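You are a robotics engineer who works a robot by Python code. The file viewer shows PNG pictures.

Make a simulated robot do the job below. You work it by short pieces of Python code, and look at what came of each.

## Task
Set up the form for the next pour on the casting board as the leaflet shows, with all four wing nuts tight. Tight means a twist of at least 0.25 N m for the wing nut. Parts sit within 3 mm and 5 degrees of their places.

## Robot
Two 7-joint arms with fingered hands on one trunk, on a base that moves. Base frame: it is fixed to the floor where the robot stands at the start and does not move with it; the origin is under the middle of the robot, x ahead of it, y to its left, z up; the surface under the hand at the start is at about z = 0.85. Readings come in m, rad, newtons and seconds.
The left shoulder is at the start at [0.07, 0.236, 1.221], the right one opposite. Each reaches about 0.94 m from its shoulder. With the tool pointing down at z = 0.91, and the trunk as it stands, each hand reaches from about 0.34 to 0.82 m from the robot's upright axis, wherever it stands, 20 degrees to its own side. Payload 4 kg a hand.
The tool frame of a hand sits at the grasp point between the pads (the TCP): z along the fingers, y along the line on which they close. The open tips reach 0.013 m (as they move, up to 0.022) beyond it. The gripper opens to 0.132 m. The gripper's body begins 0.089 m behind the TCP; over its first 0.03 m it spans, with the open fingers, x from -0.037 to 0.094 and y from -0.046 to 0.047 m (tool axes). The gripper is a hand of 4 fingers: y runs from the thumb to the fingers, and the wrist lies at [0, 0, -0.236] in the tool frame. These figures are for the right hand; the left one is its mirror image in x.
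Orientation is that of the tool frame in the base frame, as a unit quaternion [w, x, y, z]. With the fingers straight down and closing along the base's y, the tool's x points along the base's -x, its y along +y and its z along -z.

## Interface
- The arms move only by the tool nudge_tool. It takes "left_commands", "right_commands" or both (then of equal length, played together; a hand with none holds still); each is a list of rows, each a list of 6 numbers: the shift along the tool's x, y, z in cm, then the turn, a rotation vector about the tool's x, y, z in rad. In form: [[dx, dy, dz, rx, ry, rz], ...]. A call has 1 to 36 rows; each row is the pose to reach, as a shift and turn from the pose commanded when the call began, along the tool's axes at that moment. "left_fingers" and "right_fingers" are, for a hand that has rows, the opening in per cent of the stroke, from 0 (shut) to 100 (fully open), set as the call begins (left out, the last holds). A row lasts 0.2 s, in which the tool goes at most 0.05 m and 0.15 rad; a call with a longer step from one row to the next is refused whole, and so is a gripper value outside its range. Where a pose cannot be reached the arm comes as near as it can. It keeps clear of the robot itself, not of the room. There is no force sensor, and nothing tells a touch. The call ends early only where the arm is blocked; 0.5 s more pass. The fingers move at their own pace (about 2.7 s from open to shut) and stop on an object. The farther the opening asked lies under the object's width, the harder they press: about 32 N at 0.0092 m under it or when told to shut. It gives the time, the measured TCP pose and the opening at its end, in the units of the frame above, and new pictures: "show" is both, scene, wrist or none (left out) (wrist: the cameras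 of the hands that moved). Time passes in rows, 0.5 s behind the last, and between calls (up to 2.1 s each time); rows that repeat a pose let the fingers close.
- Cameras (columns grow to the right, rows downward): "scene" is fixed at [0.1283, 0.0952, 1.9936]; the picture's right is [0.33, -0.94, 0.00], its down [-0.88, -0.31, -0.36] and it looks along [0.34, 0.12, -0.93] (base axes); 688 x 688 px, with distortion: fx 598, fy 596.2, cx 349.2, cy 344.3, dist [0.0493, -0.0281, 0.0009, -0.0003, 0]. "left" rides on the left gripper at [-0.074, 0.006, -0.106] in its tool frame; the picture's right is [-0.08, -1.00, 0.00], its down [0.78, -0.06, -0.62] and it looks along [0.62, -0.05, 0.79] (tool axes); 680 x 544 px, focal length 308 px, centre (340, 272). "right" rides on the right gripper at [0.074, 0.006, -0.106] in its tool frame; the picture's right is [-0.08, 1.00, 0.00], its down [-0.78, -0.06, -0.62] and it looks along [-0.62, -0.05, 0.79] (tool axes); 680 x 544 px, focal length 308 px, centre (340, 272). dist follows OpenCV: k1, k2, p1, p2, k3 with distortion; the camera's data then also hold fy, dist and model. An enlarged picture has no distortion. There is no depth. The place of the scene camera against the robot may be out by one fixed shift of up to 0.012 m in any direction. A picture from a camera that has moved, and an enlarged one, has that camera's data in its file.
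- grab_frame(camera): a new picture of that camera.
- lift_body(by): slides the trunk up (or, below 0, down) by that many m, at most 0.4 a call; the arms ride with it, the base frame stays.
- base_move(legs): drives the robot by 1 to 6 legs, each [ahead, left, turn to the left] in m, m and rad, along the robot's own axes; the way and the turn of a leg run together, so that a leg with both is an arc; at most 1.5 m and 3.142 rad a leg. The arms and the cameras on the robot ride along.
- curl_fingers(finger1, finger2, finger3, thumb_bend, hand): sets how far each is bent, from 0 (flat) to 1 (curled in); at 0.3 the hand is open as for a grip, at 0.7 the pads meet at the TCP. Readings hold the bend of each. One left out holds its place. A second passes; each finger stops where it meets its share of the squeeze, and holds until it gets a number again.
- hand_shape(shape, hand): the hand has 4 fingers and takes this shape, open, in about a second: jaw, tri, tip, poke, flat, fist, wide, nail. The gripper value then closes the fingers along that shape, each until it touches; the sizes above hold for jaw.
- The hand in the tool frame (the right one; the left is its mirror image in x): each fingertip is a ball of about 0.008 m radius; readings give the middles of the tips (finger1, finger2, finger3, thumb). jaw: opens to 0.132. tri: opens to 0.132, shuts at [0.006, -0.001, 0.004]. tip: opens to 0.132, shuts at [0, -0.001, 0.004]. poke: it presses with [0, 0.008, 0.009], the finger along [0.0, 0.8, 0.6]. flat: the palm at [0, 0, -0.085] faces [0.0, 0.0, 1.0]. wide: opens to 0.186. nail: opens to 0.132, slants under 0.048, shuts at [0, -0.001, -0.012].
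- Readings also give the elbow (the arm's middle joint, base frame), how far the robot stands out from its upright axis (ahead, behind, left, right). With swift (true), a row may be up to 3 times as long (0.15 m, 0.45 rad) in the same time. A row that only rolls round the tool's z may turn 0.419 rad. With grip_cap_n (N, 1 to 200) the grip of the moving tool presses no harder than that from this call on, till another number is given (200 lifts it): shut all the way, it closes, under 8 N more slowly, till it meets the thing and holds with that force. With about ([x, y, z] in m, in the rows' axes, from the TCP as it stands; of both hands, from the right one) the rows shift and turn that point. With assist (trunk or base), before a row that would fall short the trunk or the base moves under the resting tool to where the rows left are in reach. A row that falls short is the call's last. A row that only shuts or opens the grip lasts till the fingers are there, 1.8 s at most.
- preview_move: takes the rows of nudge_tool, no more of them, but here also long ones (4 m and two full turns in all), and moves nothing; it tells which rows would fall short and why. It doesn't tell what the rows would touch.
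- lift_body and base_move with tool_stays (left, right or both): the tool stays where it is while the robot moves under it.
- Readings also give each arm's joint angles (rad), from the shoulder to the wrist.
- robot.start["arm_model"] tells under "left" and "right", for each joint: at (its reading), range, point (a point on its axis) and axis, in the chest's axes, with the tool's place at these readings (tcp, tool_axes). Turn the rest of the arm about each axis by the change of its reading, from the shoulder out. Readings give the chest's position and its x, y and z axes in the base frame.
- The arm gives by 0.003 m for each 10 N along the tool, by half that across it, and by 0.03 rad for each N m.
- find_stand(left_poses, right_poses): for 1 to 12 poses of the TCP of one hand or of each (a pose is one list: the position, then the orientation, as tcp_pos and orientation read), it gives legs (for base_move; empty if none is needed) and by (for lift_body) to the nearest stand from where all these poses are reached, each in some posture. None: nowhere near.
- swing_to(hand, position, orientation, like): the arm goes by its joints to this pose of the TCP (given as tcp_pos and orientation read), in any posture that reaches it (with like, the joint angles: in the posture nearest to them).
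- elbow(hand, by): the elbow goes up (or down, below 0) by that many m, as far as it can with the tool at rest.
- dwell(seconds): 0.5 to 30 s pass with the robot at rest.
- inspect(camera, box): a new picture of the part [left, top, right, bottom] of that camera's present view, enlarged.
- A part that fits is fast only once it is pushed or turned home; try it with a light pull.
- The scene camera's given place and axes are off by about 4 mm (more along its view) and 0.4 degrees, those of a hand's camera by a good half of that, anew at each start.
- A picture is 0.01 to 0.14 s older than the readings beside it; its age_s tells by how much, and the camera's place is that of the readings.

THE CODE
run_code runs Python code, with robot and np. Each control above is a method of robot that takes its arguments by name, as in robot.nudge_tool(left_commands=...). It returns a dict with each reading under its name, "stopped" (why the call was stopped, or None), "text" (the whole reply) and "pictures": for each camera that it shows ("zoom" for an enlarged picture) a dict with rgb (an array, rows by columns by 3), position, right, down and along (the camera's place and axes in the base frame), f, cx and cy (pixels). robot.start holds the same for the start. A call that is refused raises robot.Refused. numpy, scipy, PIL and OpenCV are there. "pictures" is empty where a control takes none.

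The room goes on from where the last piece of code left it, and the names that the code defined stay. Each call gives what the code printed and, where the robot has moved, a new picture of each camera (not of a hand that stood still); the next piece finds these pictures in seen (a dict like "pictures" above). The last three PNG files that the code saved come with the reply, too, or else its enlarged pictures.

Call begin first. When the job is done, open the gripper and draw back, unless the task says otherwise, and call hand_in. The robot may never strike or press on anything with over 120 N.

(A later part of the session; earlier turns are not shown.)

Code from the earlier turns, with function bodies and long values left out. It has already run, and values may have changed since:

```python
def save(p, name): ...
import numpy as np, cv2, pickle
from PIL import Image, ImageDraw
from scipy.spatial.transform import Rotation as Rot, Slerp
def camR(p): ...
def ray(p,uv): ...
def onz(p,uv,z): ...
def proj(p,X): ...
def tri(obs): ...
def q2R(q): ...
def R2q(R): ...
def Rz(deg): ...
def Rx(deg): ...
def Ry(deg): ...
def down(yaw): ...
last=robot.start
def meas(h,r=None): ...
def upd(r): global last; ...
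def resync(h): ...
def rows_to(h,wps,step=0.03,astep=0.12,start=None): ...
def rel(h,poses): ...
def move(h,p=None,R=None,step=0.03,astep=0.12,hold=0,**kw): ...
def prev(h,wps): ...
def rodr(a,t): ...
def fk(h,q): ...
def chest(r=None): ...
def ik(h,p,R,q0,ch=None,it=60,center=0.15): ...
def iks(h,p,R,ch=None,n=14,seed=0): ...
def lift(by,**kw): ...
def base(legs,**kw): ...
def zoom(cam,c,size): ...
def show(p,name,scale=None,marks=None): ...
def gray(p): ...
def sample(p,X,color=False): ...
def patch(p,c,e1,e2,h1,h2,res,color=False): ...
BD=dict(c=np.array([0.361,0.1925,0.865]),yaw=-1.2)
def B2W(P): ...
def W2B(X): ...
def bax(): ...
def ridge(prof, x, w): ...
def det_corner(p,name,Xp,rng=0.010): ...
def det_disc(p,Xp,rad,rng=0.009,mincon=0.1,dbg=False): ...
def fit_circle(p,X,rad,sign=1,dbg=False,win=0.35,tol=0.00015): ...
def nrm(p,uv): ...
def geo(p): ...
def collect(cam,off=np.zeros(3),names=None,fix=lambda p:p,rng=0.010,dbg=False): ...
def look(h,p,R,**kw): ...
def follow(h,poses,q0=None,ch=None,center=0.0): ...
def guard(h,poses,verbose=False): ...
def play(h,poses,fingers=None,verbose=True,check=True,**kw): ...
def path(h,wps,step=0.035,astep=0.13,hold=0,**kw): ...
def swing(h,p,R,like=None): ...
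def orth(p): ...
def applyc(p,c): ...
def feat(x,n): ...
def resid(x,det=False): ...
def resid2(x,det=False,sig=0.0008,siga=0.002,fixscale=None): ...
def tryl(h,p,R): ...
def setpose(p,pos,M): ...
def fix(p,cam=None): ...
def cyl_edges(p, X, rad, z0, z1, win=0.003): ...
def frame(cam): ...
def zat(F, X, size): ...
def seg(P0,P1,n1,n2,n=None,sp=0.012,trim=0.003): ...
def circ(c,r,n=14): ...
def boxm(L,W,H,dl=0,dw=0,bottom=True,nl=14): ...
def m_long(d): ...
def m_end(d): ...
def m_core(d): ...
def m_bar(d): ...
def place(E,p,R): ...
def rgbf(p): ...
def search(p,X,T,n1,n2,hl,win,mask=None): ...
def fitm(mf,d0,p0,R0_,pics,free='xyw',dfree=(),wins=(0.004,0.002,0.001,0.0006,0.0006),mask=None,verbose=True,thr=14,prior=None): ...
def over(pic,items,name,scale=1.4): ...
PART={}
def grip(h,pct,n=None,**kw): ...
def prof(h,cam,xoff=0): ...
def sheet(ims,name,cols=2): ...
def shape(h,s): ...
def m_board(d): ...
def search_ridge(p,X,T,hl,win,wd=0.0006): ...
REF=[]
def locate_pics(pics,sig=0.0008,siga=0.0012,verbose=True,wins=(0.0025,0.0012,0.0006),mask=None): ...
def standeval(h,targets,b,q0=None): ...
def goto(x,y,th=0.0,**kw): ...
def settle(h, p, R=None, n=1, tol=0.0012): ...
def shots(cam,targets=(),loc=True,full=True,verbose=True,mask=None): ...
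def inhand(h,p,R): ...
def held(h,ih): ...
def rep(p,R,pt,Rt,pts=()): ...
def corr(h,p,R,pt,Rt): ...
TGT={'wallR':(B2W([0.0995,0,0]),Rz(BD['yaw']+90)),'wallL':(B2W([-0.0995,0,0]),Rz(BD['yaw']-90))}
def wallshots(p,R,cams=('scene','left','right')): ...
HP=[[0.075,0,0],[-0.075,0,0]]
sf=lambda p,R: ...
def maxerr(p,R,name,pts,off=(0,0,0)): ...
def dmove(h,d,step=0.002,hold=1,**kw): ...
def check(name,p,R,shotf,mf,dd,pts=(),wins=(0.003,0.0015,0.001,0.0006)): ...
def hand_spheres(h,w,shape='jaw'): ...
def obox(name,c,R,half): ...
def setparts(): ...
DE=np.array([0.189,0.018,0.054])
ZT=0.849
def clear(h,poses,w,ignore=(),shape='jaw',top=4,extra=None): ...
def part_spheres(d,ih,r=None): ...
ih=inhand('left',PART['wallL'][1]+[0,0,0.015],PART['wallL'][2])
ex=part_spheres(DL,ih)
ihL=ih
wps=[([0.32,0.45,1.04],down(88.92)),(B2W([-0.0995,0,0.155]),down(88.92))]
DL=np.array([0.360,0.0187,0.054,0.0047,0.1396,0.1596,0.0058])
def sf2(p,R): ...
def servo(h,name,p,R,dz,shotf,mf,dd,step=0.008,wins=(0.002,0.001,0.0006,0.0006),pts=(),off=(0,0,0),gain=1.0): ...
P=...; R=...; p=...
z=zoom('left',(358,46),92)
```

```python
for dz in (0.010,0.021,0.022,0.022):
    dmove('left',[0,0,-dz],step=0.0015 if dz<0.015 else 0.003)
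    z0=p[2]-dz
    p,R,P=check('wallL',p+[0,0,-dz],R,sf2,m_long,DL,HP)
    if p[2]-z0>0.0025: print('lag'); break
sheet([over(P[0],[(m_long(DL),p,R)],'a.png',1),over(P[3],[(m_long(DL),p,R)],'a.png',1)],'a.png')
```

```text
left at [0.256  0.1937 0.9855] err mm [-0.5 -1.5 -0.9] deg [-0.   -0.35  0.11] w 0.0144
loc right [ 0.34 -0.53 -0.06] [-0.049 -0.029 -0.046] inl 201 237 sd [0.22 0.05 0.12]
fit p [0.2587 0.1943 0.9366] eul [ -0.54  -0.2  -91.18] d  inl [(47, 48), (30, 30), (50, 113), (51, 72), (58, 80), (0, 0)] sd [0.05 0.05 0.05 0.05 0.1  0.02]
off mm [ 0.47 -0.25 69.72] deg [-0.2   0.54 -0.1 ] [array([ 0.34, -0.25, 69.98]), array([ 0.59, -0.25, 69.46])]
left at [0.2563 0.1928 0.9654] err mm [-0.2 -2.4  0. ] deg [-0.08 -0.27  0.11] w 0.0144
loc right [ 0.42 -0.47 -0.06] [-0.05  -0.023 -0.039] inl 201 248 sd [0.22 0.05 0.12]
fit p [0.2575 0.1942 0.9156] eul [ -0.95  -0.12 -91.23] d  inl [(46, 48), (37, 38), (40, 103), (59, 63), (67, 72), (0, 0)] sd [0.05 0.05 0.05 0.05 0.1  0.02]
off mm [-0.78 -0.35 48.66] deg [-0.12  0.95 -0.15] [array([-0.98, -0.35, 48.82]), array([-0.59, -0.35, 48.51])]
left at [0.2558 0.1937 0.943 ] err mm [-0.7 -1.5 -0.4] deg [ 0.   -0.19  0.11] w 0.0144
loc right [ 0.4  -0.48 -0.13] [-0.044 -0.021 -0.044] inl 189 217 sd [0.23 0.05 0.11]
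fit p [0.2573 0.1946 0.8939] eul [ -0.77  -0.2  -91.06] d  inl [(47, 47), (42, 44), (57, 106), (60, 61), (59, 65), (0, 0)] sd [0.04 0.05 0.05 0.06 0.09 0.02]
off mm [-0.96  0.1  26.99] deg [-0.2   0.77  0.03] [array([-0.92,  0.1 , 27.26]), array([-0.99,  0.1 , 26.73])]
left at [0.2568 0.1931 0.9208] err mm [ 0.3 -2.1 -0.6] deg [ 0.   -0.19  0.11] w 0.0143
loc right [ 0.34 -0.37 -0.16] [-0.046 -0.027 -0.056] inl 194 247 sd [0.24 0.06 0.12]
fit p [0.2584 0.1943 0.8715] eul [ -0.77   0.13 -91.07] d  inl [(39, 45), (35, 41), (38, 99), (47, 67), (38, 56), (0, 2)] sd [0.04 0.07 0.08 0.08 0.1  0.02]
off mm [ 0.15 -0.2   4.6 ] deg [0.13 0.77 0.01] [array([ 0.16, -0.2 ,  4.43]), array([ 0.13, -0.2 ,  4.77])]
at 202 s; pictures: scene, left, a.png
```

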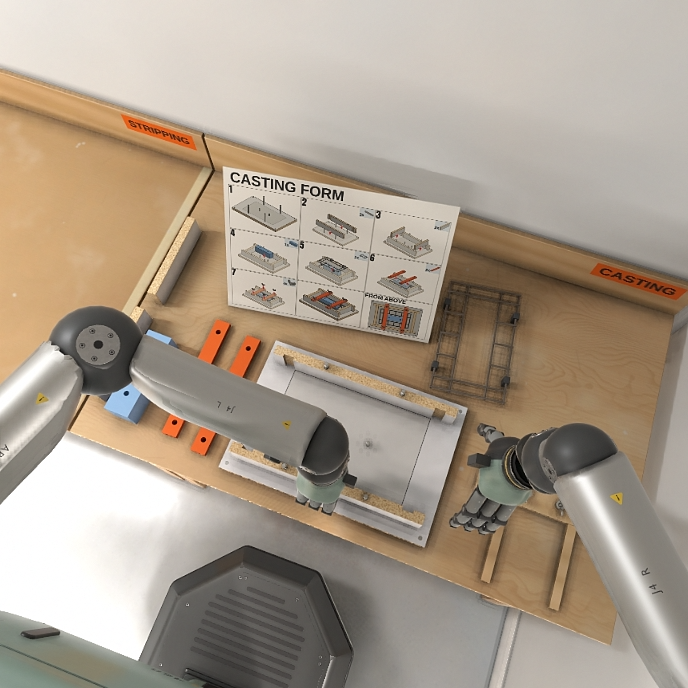

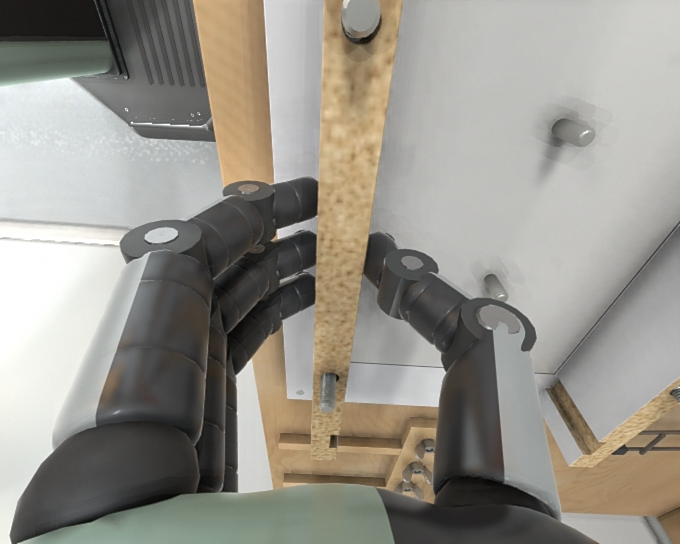

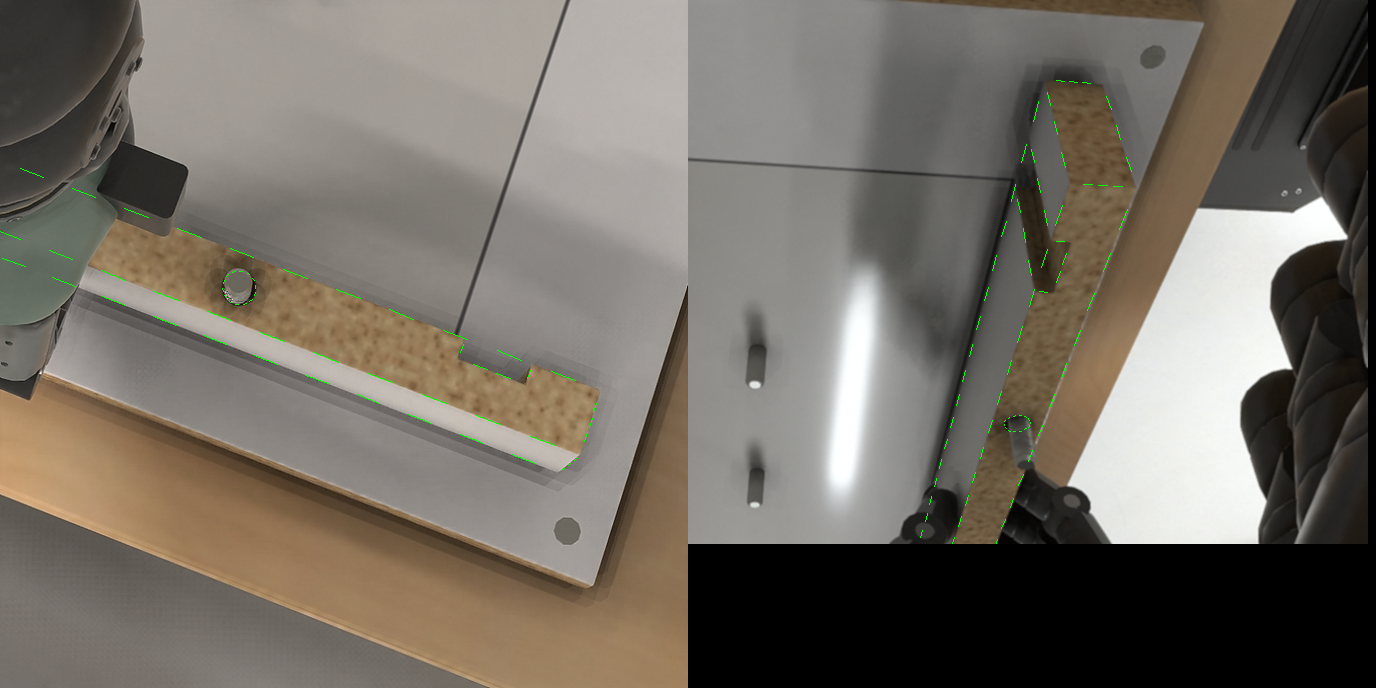

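```python
dmove('left',[-0.0012,0.0002,-0.0056],step=0.001,hold=2)
grip('left',18,n=4); grip('left',34,n=4)
dmove('left',[0,0,0.11],step=0.015)
move('left',[0.35,0.45,1.04],Rx(-10)*down(90),fingers=100,hold=1)
def top_only(mf):
    def f(d):
        E=mf(d); return E[E[:,2]>0.01]
    return f
SF=frame('scene')
PS=[zat(SF,B2W([a*0.1,b*0.13,0.054]),0.16) for a in(1,-1) for b in (1,-1)]
PL=shots('left',[(B2W([0.08,0.14,0.04]),0.14),(B2W([-0.08,0.14,0.04]),0.14)]); PR=shots('right',[(B2W([0.08,-0.14,0.04]),0.14),(B2W([-0.08,-0.14,0.04]),0.14)])
for n in ('wallR','wallL'):
    d,p,R=fitm(top_only(m_long),DL,*TGT[n],PS+PL+PR,free='xyzw',dfree=[0,1,4,5,6],wins=(0.0015,0.001,0.0006,0.0005)); rep(p,R,*TGT[n],[[0.15,0,0],[-0.15,0,0]]); PART[n]=(d,p,R)
sheet([over(q,[(m_long(PART[n][0]),)+PART[n][1:] for n in ('wallR','wallL')],'a.png',1) for q in (PL[1],PL[2],PR[1],PR[2])],'a.png')
```

```text
left at [0.2553 0.1939 0.9159] err mm [ 0.  -1.5  0.1] deg [-0.08 -0.27  0.11] w 0.0143
left at [0.2546 0.1948 0.9159] err mm [-0.7 -0.6  0.1] deg [ 0.   -0.19  0.11] w 0.0243
left at [0.2547 0.1948 0.9159] err mm [-0.6 -0.6  0.1] deg [ 0.   -0.19  0.11] w 0.0452
left at [0.2558 0.1943 1.0264] err mm [ 0.5 -1.1  0.6] deg [-0.16 -0.19  0.11] w 0.0453
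left at [0.3524 0.4475 1.0402] err mm [ 2.4 -2.5  0.2] deg [ 0.02  0.22 -0.26] w 0.1315
loc left [-0.71 -0.14  1.31] [-0.047  0.05   0.049] inl 162 201 sd [0.26 0.12 0.17]
loc right [ 0.47 -0.2   0.02] [-0.046 -0.013 -0.036] inl 119 171 sd [0.29 0.18 0.21]
fit p [0.458  0.1908 0.8672] eul [ 0.    0.   89.03] d [359.62  18.39  54.     4.7  139.37 159.47   5.55] inl [(36, 46), (38, 46), (0, 0), (0, 0), (47, 97), (41, 46), (0, 0), (51, 96), (40, 45), (0, 0)] sd [0.04 0.04 0.07 0.02 0.14 0.06 0.08 0.09 0.08]
off mm [0.82 0.06 0.32] deg [0.   0.   0.11] [array([0.53, 0.06, 0.32]), array([1.12, 0.06, 0.32])]
fit p [0.2573 0.1947 0.8671] eul [  0.     0.   -91.09] d [359.41  18.63  54.     4.7  139.45 159.42   5.96] inl [(0, 0), (0, 0), (32, 38), (29, 35), (44, 97), (0, 0), (39, 47), (45, 97), (0, 0), (38, 41)] sd [0.03 0.05 0.07 0.02 0.17 0.06 0.14 0.11 0.08]
off mm [-0.93  0.13  0.21] deg [ 0.  0. -0.] [array([-0.94,  0.13,  0.21]), array([-0.92,  0.13,  0.21])]
at 211 s; pictures: scene, left, a.png
```

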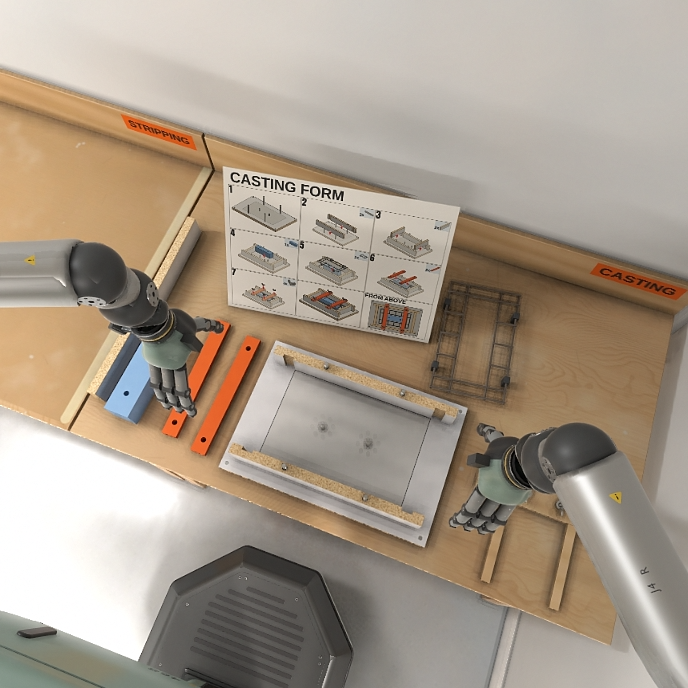

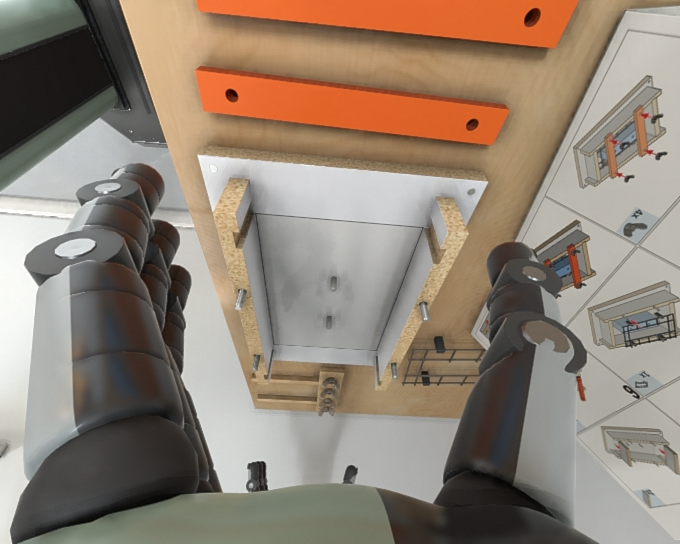

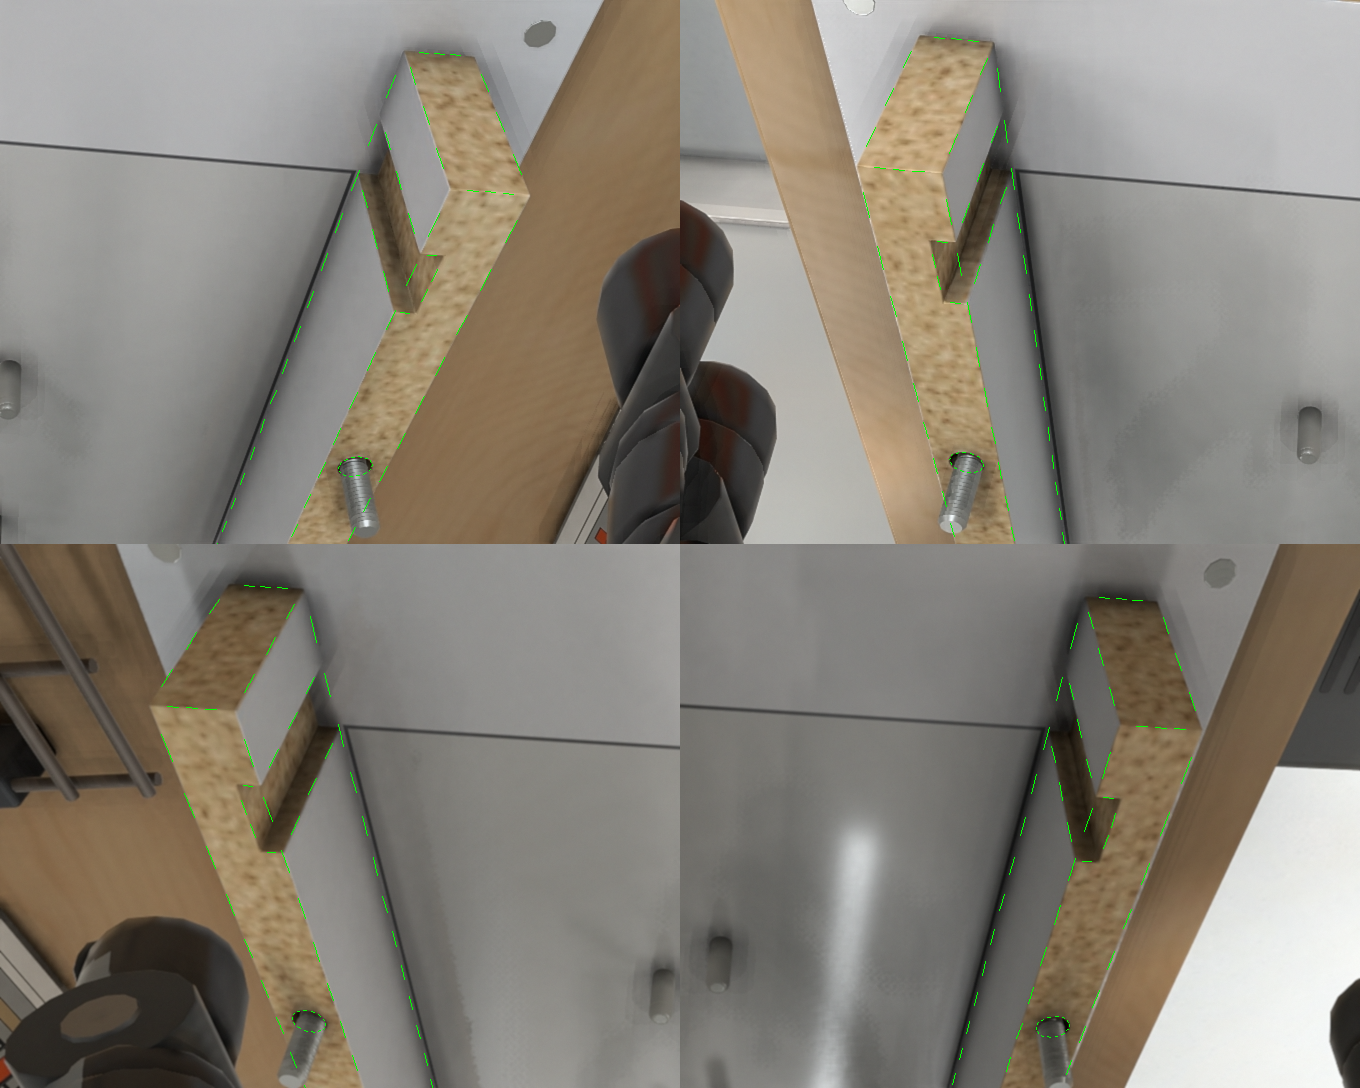

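```python
for n in ('wallR','wallL'): 
    d,p,R=PART[n]; PART[n]=(DL,p,R)
REF[:]=[(top_only(m_long)(DL),)+PART[n][1:] for n in ('wallR','wallL')]
setparts()
TGT['endF']=(B2W([0.0001,-0.1494,0]),Rz(BD['yaw'])); TGT['endN']=(B2W([-0.0002,0.1495,0]),Rz(BD['yaw']))
def se(h,T,bs):
    for b in bs:
        o=standeval(h,T,b); print(h,b,[(round(float(e),3),round(float(mg.min()),2),int(mg.argmin())+1,el.round(2).tolist()) for q,e,mg,el in o])
se('left',[([0.59,0.653,0.895],down(180))],[(-0.08,0.3,0,1.38),(-0.06,0.3,0,1.38)])
se('left',[(TGT['endF'][0]+[0,0,0.045],down(179)),(TGT['endF'][0]+[0,0,0.13],down(179))],[(-0.08,0.3,0,1.38),(-0.08,0.2,0,1.38),(-0.1,0.3,-0.3,1.38),(-0.12,0.3,-0.45,1.38),(-0.12,0.25,-0.3,1.38)])
se('right',[([0.3,-0.13,1.03],Rx(12)*down(90)),([0.15,-0.05,1.05],down(20)),([0.12,-0.12,1.05],down(30))],[(-0.08,0.3,0,1.38),(-0.1,0.3,-0.3,1.38),(-0.12,0.3,-0.45,1.38)])
```

```text
left (-0.08, 0.3, 0, 1.38) [(0.0, 0.3, 5, [0.32, 0.62, 1.3])]
left (-0.06, 0.3, 0, 1.38) [(0.0, 0.35, 3, [0.33, 0.67, 1.34])]
left (-0.08, 0.3, 0, 1.38) [(0.162, 0.0, 2, [0.28, 0.37, 1.28]), (0.13, 0.0, 2, [0.3, 0.37, 1.35])]
left (-0.08, 0.2, 0, 1.38) [(0.0, 0.12, 2, [0.3, 0.31, 1.3]), (0.0, 0.13, 5, [0.32, 0.32, 1.37])]
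left (-0.1, 0.3, -0.3, 1.38) [(0.0, 0.16, 2, [0.32, 0.3, 1.34]), (0.0, 0.19, 2, [0.32, 0.31, 1.4])]
left (-0.12, 0.3, -0.45, 1.38) [(0.0, 0.34, 5, [0.34, 0.3, 1.34]), (0.0, 0.3, 5, [0.35, 0.31, 1.41])]
left (-0.12, 0.25, -0.3, 1.38) [(0.0, 0.32, 2, [0.33, 0.3, 1.34]), (0.0, 0.31, 5, [0.33, 0.31, 1.41])]
right (-0.08, 0.3, 0, 1.38) [(0.0, 0.13, 5, [0.03, -0.28, 1.38]), (0.091, 0.0, 4, [-0.02, -0.28, 1.38]), (0.048, 0.0, 4, [-0.12, -0.27, 1.41])]
right (-0.1, 0.3, -0.3, 1.38) [(0.0, 0.27, 5, [0.03, -0.26, 1.41]), (0.0, 0.06, 4, [-0.01, -0.28, 1.43]), (0.0, 0.09, 5, [-0.1, -0.29, 1.42])]
right (-0.12, 0.3, -0.45, 1.38) [(0.0, 0.3, 5, [0.03, -0.23, 1.42]), (0.0, 0.24, 4, [-0.02, -0.25, 1.47]), (0.0, 0.25, 5, [-0.1, -0.27, 1.46])]
at 211 s; pictures: none, as the robot has not moved
```

```python
bx,by,bt=last['robot x, y, heading']
move('right',[bx+0.48,by-0.212,1.09],down(71),step=0.025); print(last['right_elbow'])
move('left',[0.42,0.60,1.05],down(180),fingers=32)
goto(-0.07,0.30)
d,p,R=PART['endF']; G=np.array([p[0],p[1]-0.0007,0.893])
wps=[(G+[0,0,0.1],down(180)),(G+[0,0,0.045],down(180))]
clear('left',rows_to('left',wps+[(G,down(180))],0.01),0.042,ignore=['endF'])
path('left',wps,step=0.02,hold=2)
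LF=frame('left'); P=[LF,zat(LF,[0.53,0.653,0.9],0.1),zat(LF,[0.66,0.653,0.9],0.1)]
SF=frame('scene')
d,p,R=fitm(m_end,DE,p,R,P+[zat(SF,p,0.25)],free='xyw',dfree=[0,1,2]); 
over(LF,[(m_end(d),p,R)],'a.png');
```

```text
right at [0.3267 0.0907 1.0919] err mm [1.7 2.4 1.9] deg [-0.15 -0.39 -0.22] w 0.1313
[0.1758, -0.145, 1.4798]
left at [0.4217 0.5979 1.0502] err mm [ 1.7 -2.1  0.2] deg [-0.11  0.   -0.23] w 0.0421
base [-0.0678, 0.3013, 0.004] out [0.632, 0.288, 0.531, 0.523]
elbowR [0.263, -0.1481, 1.4805]
clear [('table', np.float64(28.5), (0.0, 32.0, 11.0)), ('leaf', np.float64(62.6), (23.0, 52.0, -49.0)), ('endN', np.float64(94.1), (-78.0, 6.0, -112.0)), ('bar2', np.float64(107.6), (-23.0, 43.0, -15.0))]
left at [0.5883 0.6522 0.9398] err mm [-1.6 -0.   1.8] deg [ 0.11 -0.11  0.11] w 0.0421
fit p [0.5923 0.6541 0.849 ] eul [ 0.    0.   -0.07] d [191.95  18.38  51.07] inl [(24, 29), (14, 14), (15, 15), (22, 32)] sd [0.18 0.03 0.05 0.26 0.07 0.19]
at 221 s; pictures: scene, right, left, a.png
```

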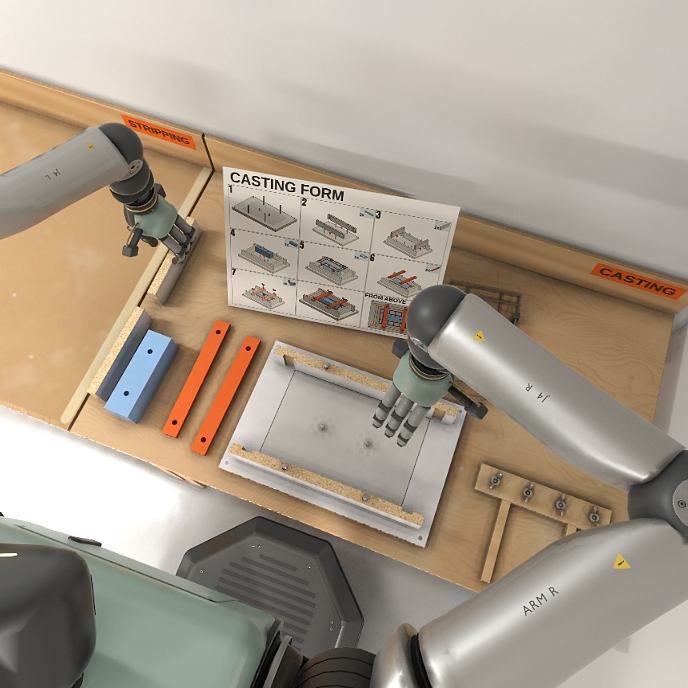

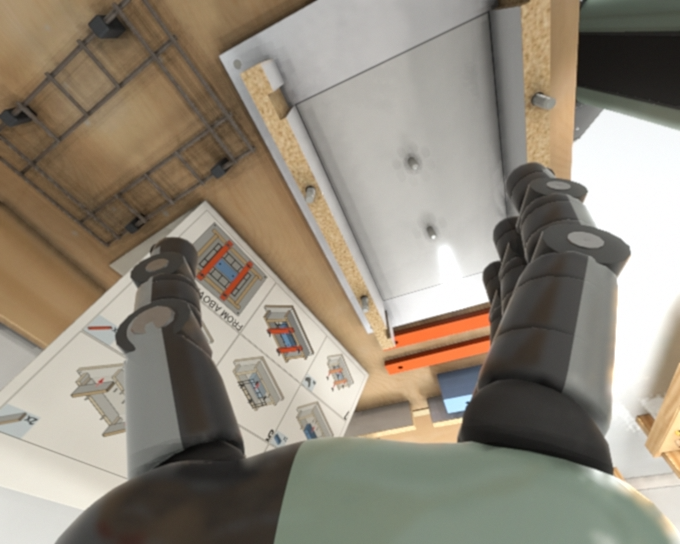

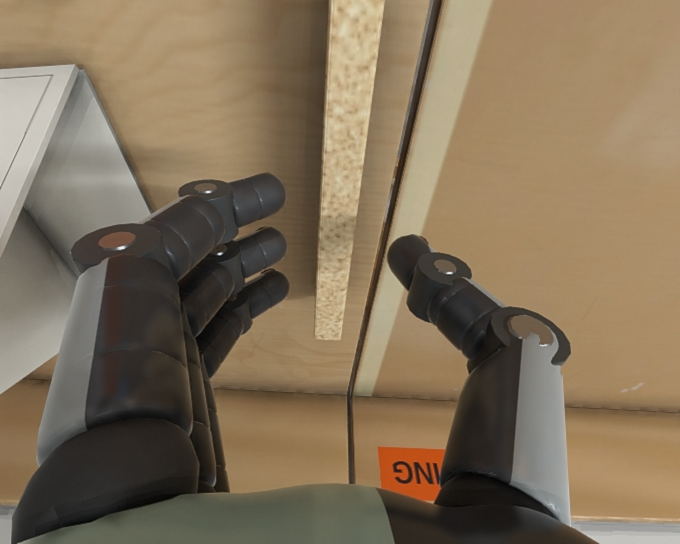

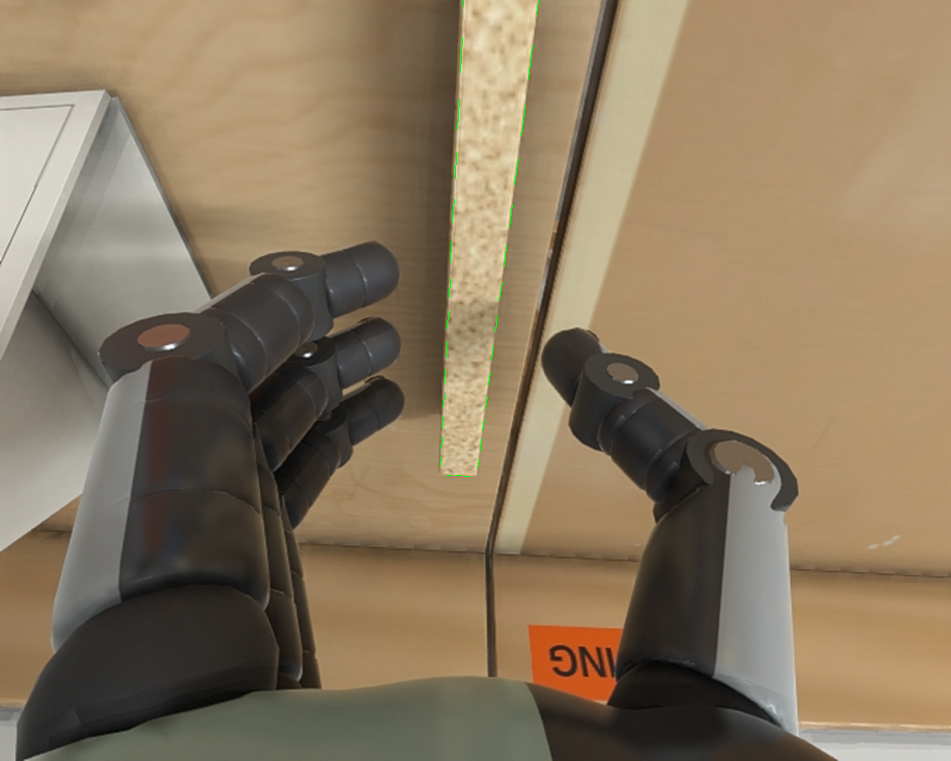

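```python
G=np.array([0.591,0.6528,0.8925])
move('left',G,down(180),step=0.01,hold=1)
grip('left',16,n=4); grip('left',0,n=5); print(last['left_fingertips'])
ihE=inhand('left',np.array([0.5905,0.6535,ZT]),Rz(0))
move('left',G+[0,0,0.02],step=0.006)
path('left',[(G+[0,0,0.12],down(180)),([0.45,0.55,1.03],down(180))],step=0.02)
goto(-0.12,0.30,-0.45)
print(last['left_tcp_pos'],last['right_tcp_pos'])
```

```text
left at [0.589  0.6527 0.8927] err mm [-2.  -0.1  0.2] deg [ 0.11 -0.11  0.11] w 0.0421
left at [0.589  0.6528 0.893 ] err mm [-2.   0.   0.5] deg [ 0.11 -0.11  0.11] w 0.0211
left at [0.5889 0.6529 0.8925] err mm [-2.1  0.1  0. ] deg [ 0.11 -0.11  0.11] w 0.0159
[[-0.0231, 0.013, 0.0047], [0.0001, 0.0142, 0.0052], [0.0236, 0.0139, 0.0051], [-0.001, -0.0155, 0.0019]]
left at [0.5907 0.6527 0.9134] err mm [-0.3 -0.1  0.9] deg [ 0.11 -0.23  0.11] w 0.0159
left at [0.4487 0.5498 1.0298] err mm [-1.3 -0.2 -0.2] deg [-0.11  0.23  0.23] w 0.0159
base [-0.1193, 0.3092, -0.448] out [0.571, 0.288, 0.536, 0.524]
elbowR [-0.0169, -0.2357, 1.4802]
[0.4558, 0.3086, 1.0313] [0.221, -0.0917, 1.0913]
at 232 s; pictures: scene, right, left
```

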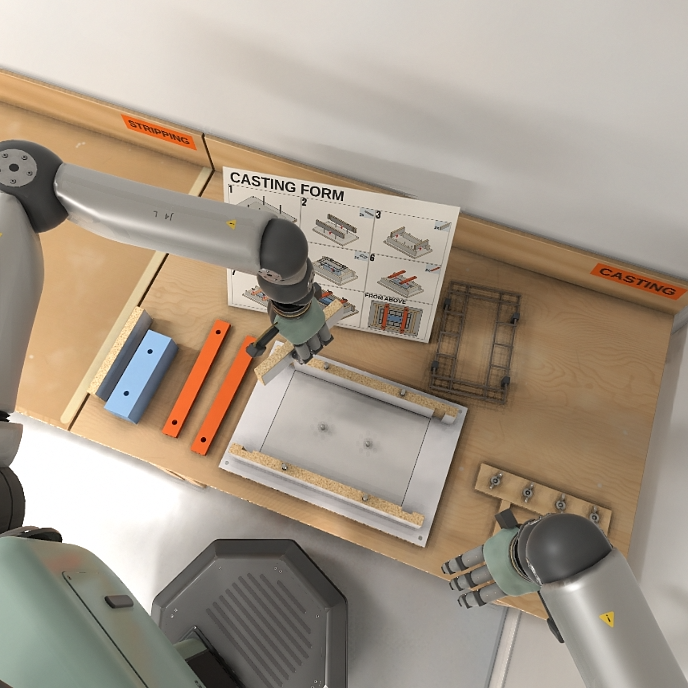

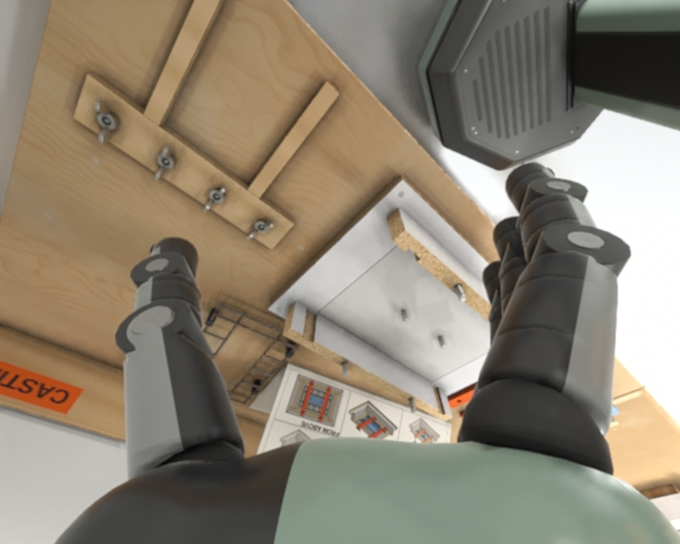

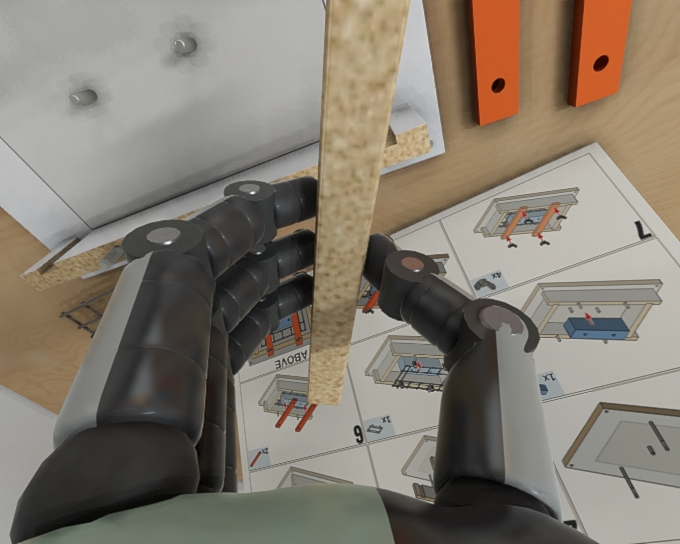

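```python
def hand_for(ih,pt,Rt):
    A=Rt*ih[1].inv(); return pt-A.apply(ih[0]),A
a,A=hand_for(ihE,TGT['endF'][0]+[0,0,0.075],TGT['endF'][1])
wps=[(a+[0,0,0.04],A),(a,A)]
clear('left',rows_to('left',wps,0.01),0.016,ignore=['endF'],extra=part_spheres(DE,ihE))
path('left',wps,step=0.02,astep=0.09,hold=2)
move('right',[0.26,-0.11,1.03],Rx(8)*down(62),step=0.02,hold=1); print(last['right_elbow'])
def mk_sf(obs,L,sc_size=0.13,zs=0.13,extra=()):
    def f(p,R):
        w=lambda x,z:p+R.apply([x,0,z])
        return shots('scene',[(w(L,0.03),sc_size),(w(-L,0.03),sc_size)],full=False)+sum([shots(o,[(w(L,0.01),zs),(w(-L,0.01),zs)]+list(extra)) for o in obs],[])
    return f
sf3=mk_sf(['right'],0.075)
p,R=held('left',ihE); P=sf3(p,R)
d,p,R=fitm(m_end,DE,p,R,P,free='xyzuvw',wins=(0.005,0.003,0.002,0.001,0.0006)); 
d,p,R=fitm(m_end,DE,p,R,P,free='xyzuvw',dfree=[0,1,2],wins=(0.001,0.0006,0.0006)); EP=[[0.095,0,0],[-0.095,0,0]]; rep(p,R,*TGT['endF'],EP)
sheet([over(q,[(m_end(d),p,R)],'a.png',1) for q in (P[0],P[1],P[3],P[4])],'a.png')
```

```text
clear [('wallR', np.float64(21.2), (85.0, -1.0, 34.0)), ('wallL', np.float64(21.3), (-86.0, -1.0, 34.0)), ('studFR', np.float64(41.0), (74.0, -1.0, 34.0)), ('studFL', np.float64(44.2), (17.0, -1.0, 34.0))]
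left at [0.3572 0.041  0.986 ] err mm [ 1.7 -1.6  0.6] deg [-0.23 -0.34  0.05] w 0.0163
right at [ 0.2611 -0.11    1.0294] err mm [ 1.1  0.  -0.6] deg [ 0.08 -0.08 -0.24] w 0.1313
[0.0027, -0.2393, 1.4403]
loc right [-0.4  -1.04  0.31] [-0.039 -0.032  0.125] inl 224 340 sd [0.17 0.09 0.16]
fit p [0.3591 0.0461 0.9404] eul [ 4.06 -0.79 -2.04] d  inl [(6, 8), (15, 25), (24, 51), (16, 24), (21, 27)] sd [0.07 0.09 0.07 0.2  0.14 0.14]
fit p [0.3596 0.0459 0.941 ] eul [ 3.75 -0.29 -1.43] d [190.65  18.9   53.35] inl [(5, 8), (19, 26), (31, 48), (19, 22), (23, 27)] sd [0.17 0.13 0.15 0.2  0.15 0.19 0.36 0.13 0.13]
off mm [ 4.59  2.7  74.09] deg [ 3.75 -0.3  -0.33] [array([ 4.59,  2.13, 74.57]), array([ 4.59,  3.26, 73.61])]
at 239 s; pictures: scene, right, left, a.png
```

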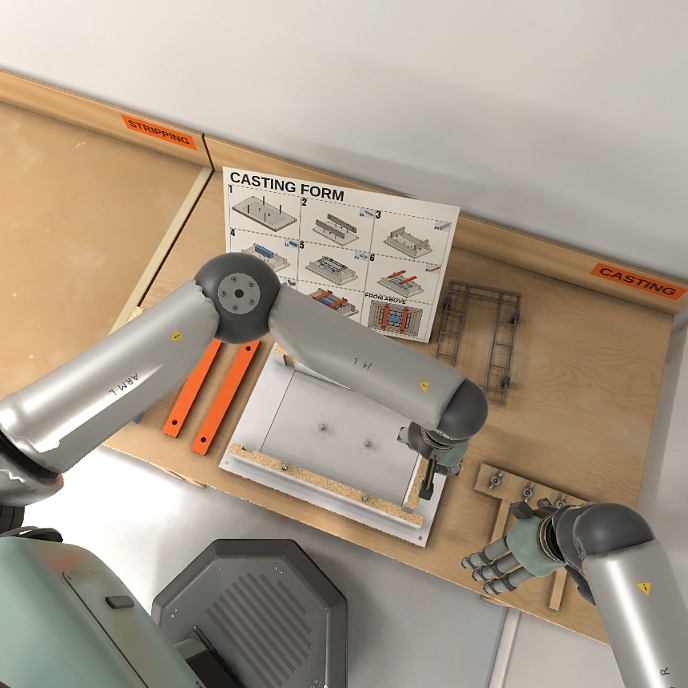

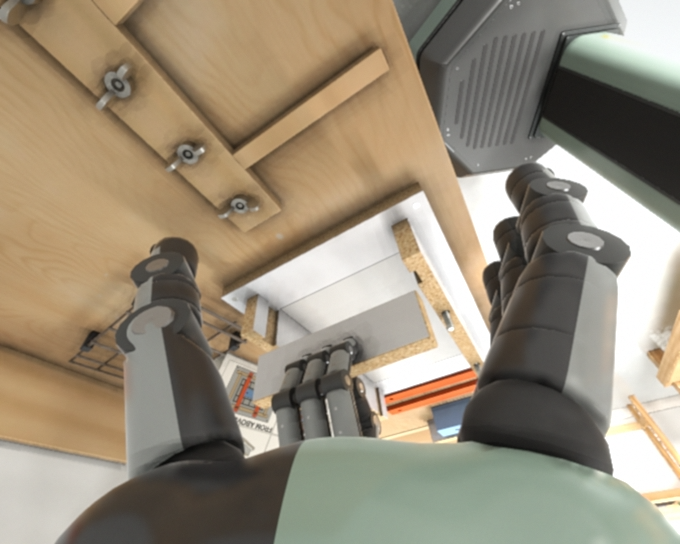

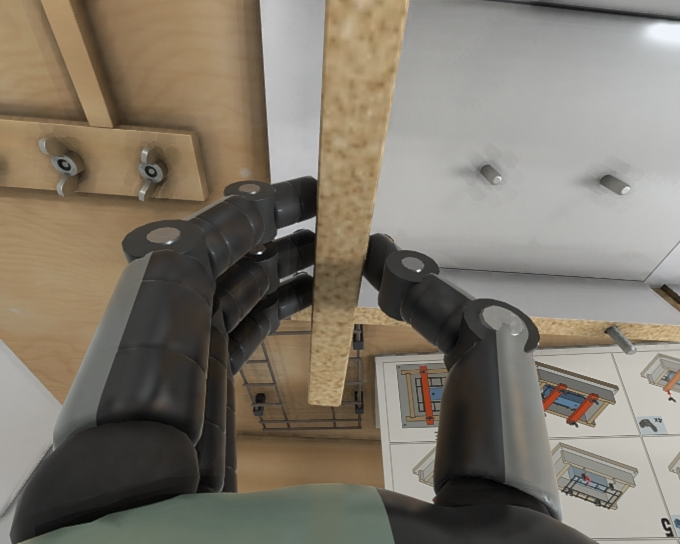

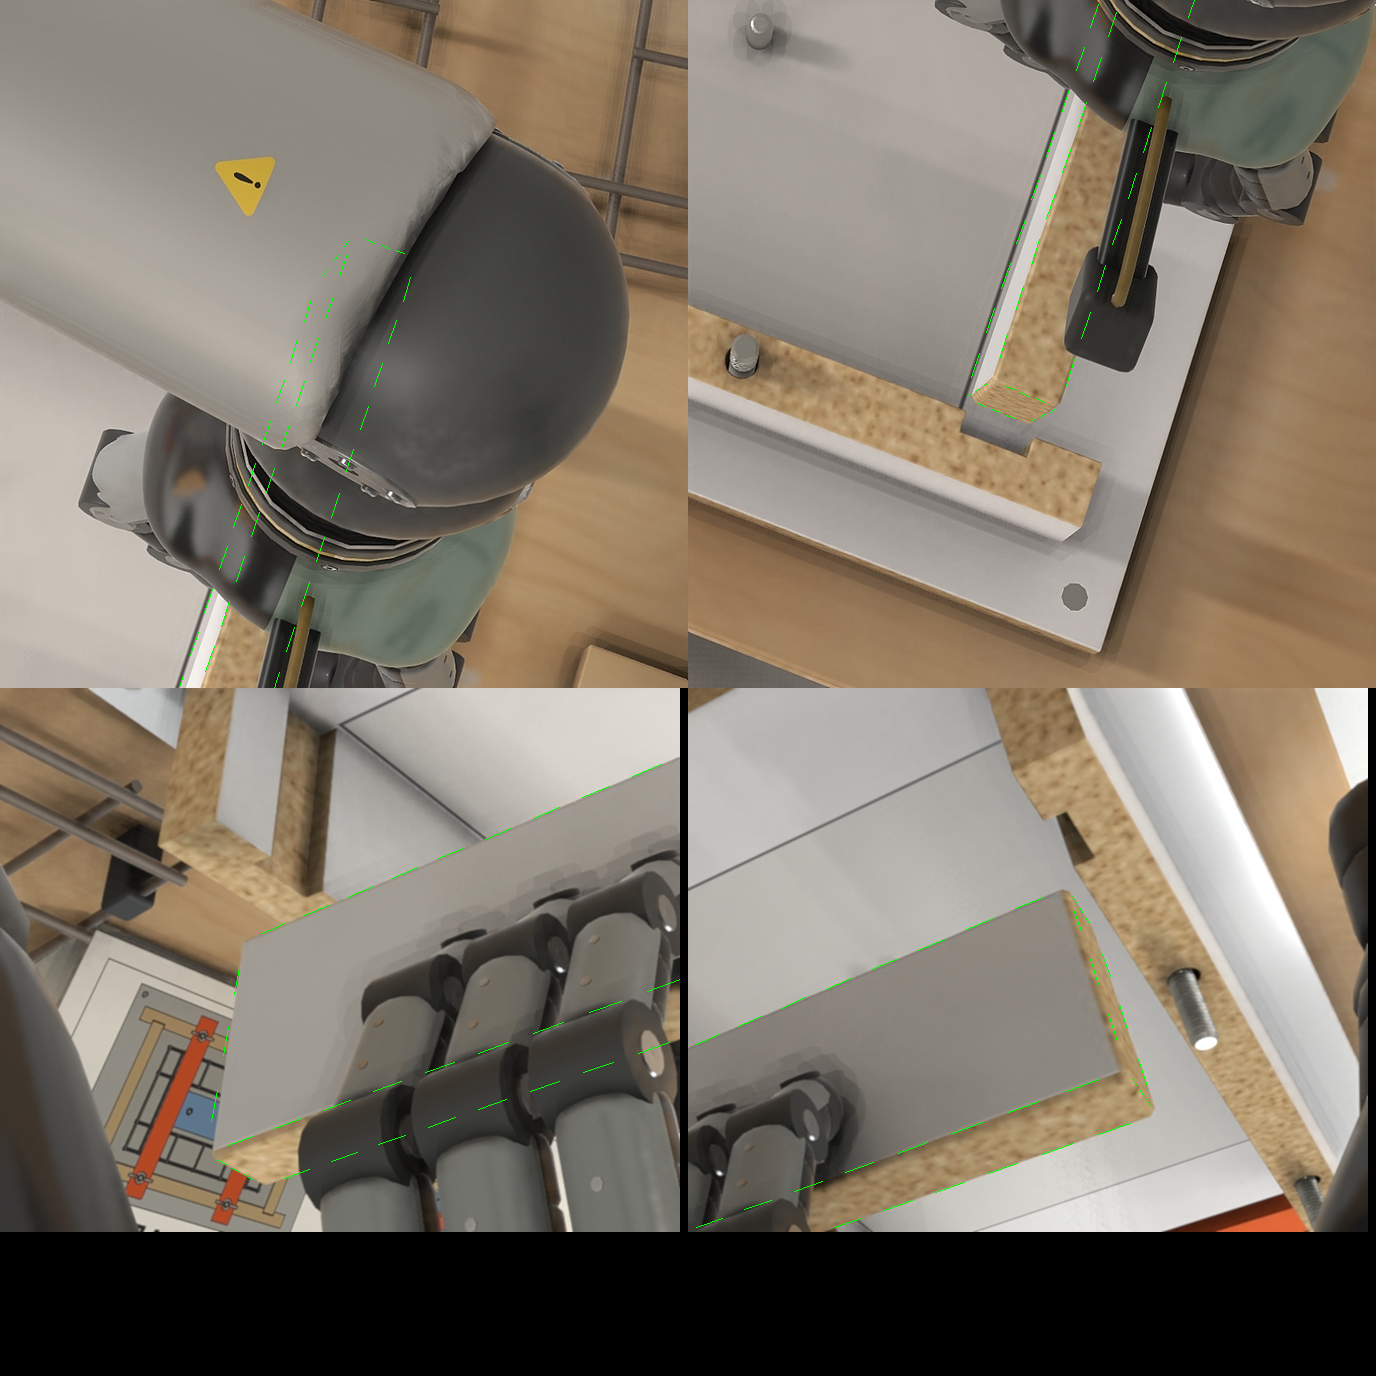

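```python
DE=np.array([0.1895,0.0183,0.054])
def sf3(p,R):
    w=lambda x,z:p+R.apply([x,0,z])
    return shots('scene',[(w(-0.075,0.03),0.11)],full=False)+shots('right',[(w(0.075,0.01),0.13),(w(-0.075,0.01),0.13)])+shots('left',[(w(0.08,0.05),0.1),(w(-0.05,0.05),0.07)])
p,R,P=servo('left','endF',p,R,0.064,sf3,m_end,DE,pts=EP)
d,p2,R2_=fitm(m_end,DE,p,R,P,free='xyzuvw',dfree=[0,1,2],wins=(0.001,0.0006,0.0006)); rep(p2,R2_,*TGT['endF'],EP)
sheet([over(q,[(m_end(DE),p,R)],'a.png',1) for q in (P[0],P[2],P[3],P[5])],'a.png')
```

```text
left at [0.3525 0.0421 0.9761] err mm [ 1.3 -0.7  0.6] deg [-0.16 -0.22  0.18] w 0.0163
loc right [-0.25 -0.9   0.35] [-0.041 -0.027  0.131] inl 187 297 sd [0.18 0.09 0.18]
loc left [-0.48 -0.6   0.8 ] [-0.01  -0.003  0.011] inl 54 81 sd [0.24 0.23 0.18]
fit p [0.3542 0.0437 0.9305] eul [-0.62 -0.45 -0.88] d  inl [(9, 15), (23, 46), (13, 21), (17, 24), (22, 28), (9, 15), (4, 8)] sd [0.07 0.17 0.09 0.31 0.1  0.08]
off mm [-0.85  0.4  63.64] deg [-0.62 -0.45  0.2 ] [array([-0.85,  0.74, 64.38]), array([-0.84,  0.06, 62.9 ])]
fit p [0.3545 0.0434 0.931 ] eul [-0.53 -0.32 -0.86] d [190.43  18.95  53.38] inl [(11, 15), (28, 44), (15, 20), (23, 26), (20, 28), (13, 13), (8, 8)] sd [0.11 0.32 0.24 0.6  0.09 0.06 0.26 0.07 0.25]
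off mm [-0.49  0.17 64.09] deg [-0.53 -0.32  0.22] [array([-0.49,  0.53, 64.63]), array([-0.49, -0.2 , 63.56])]
at 240 s; pictures: scene, left, a.png
```

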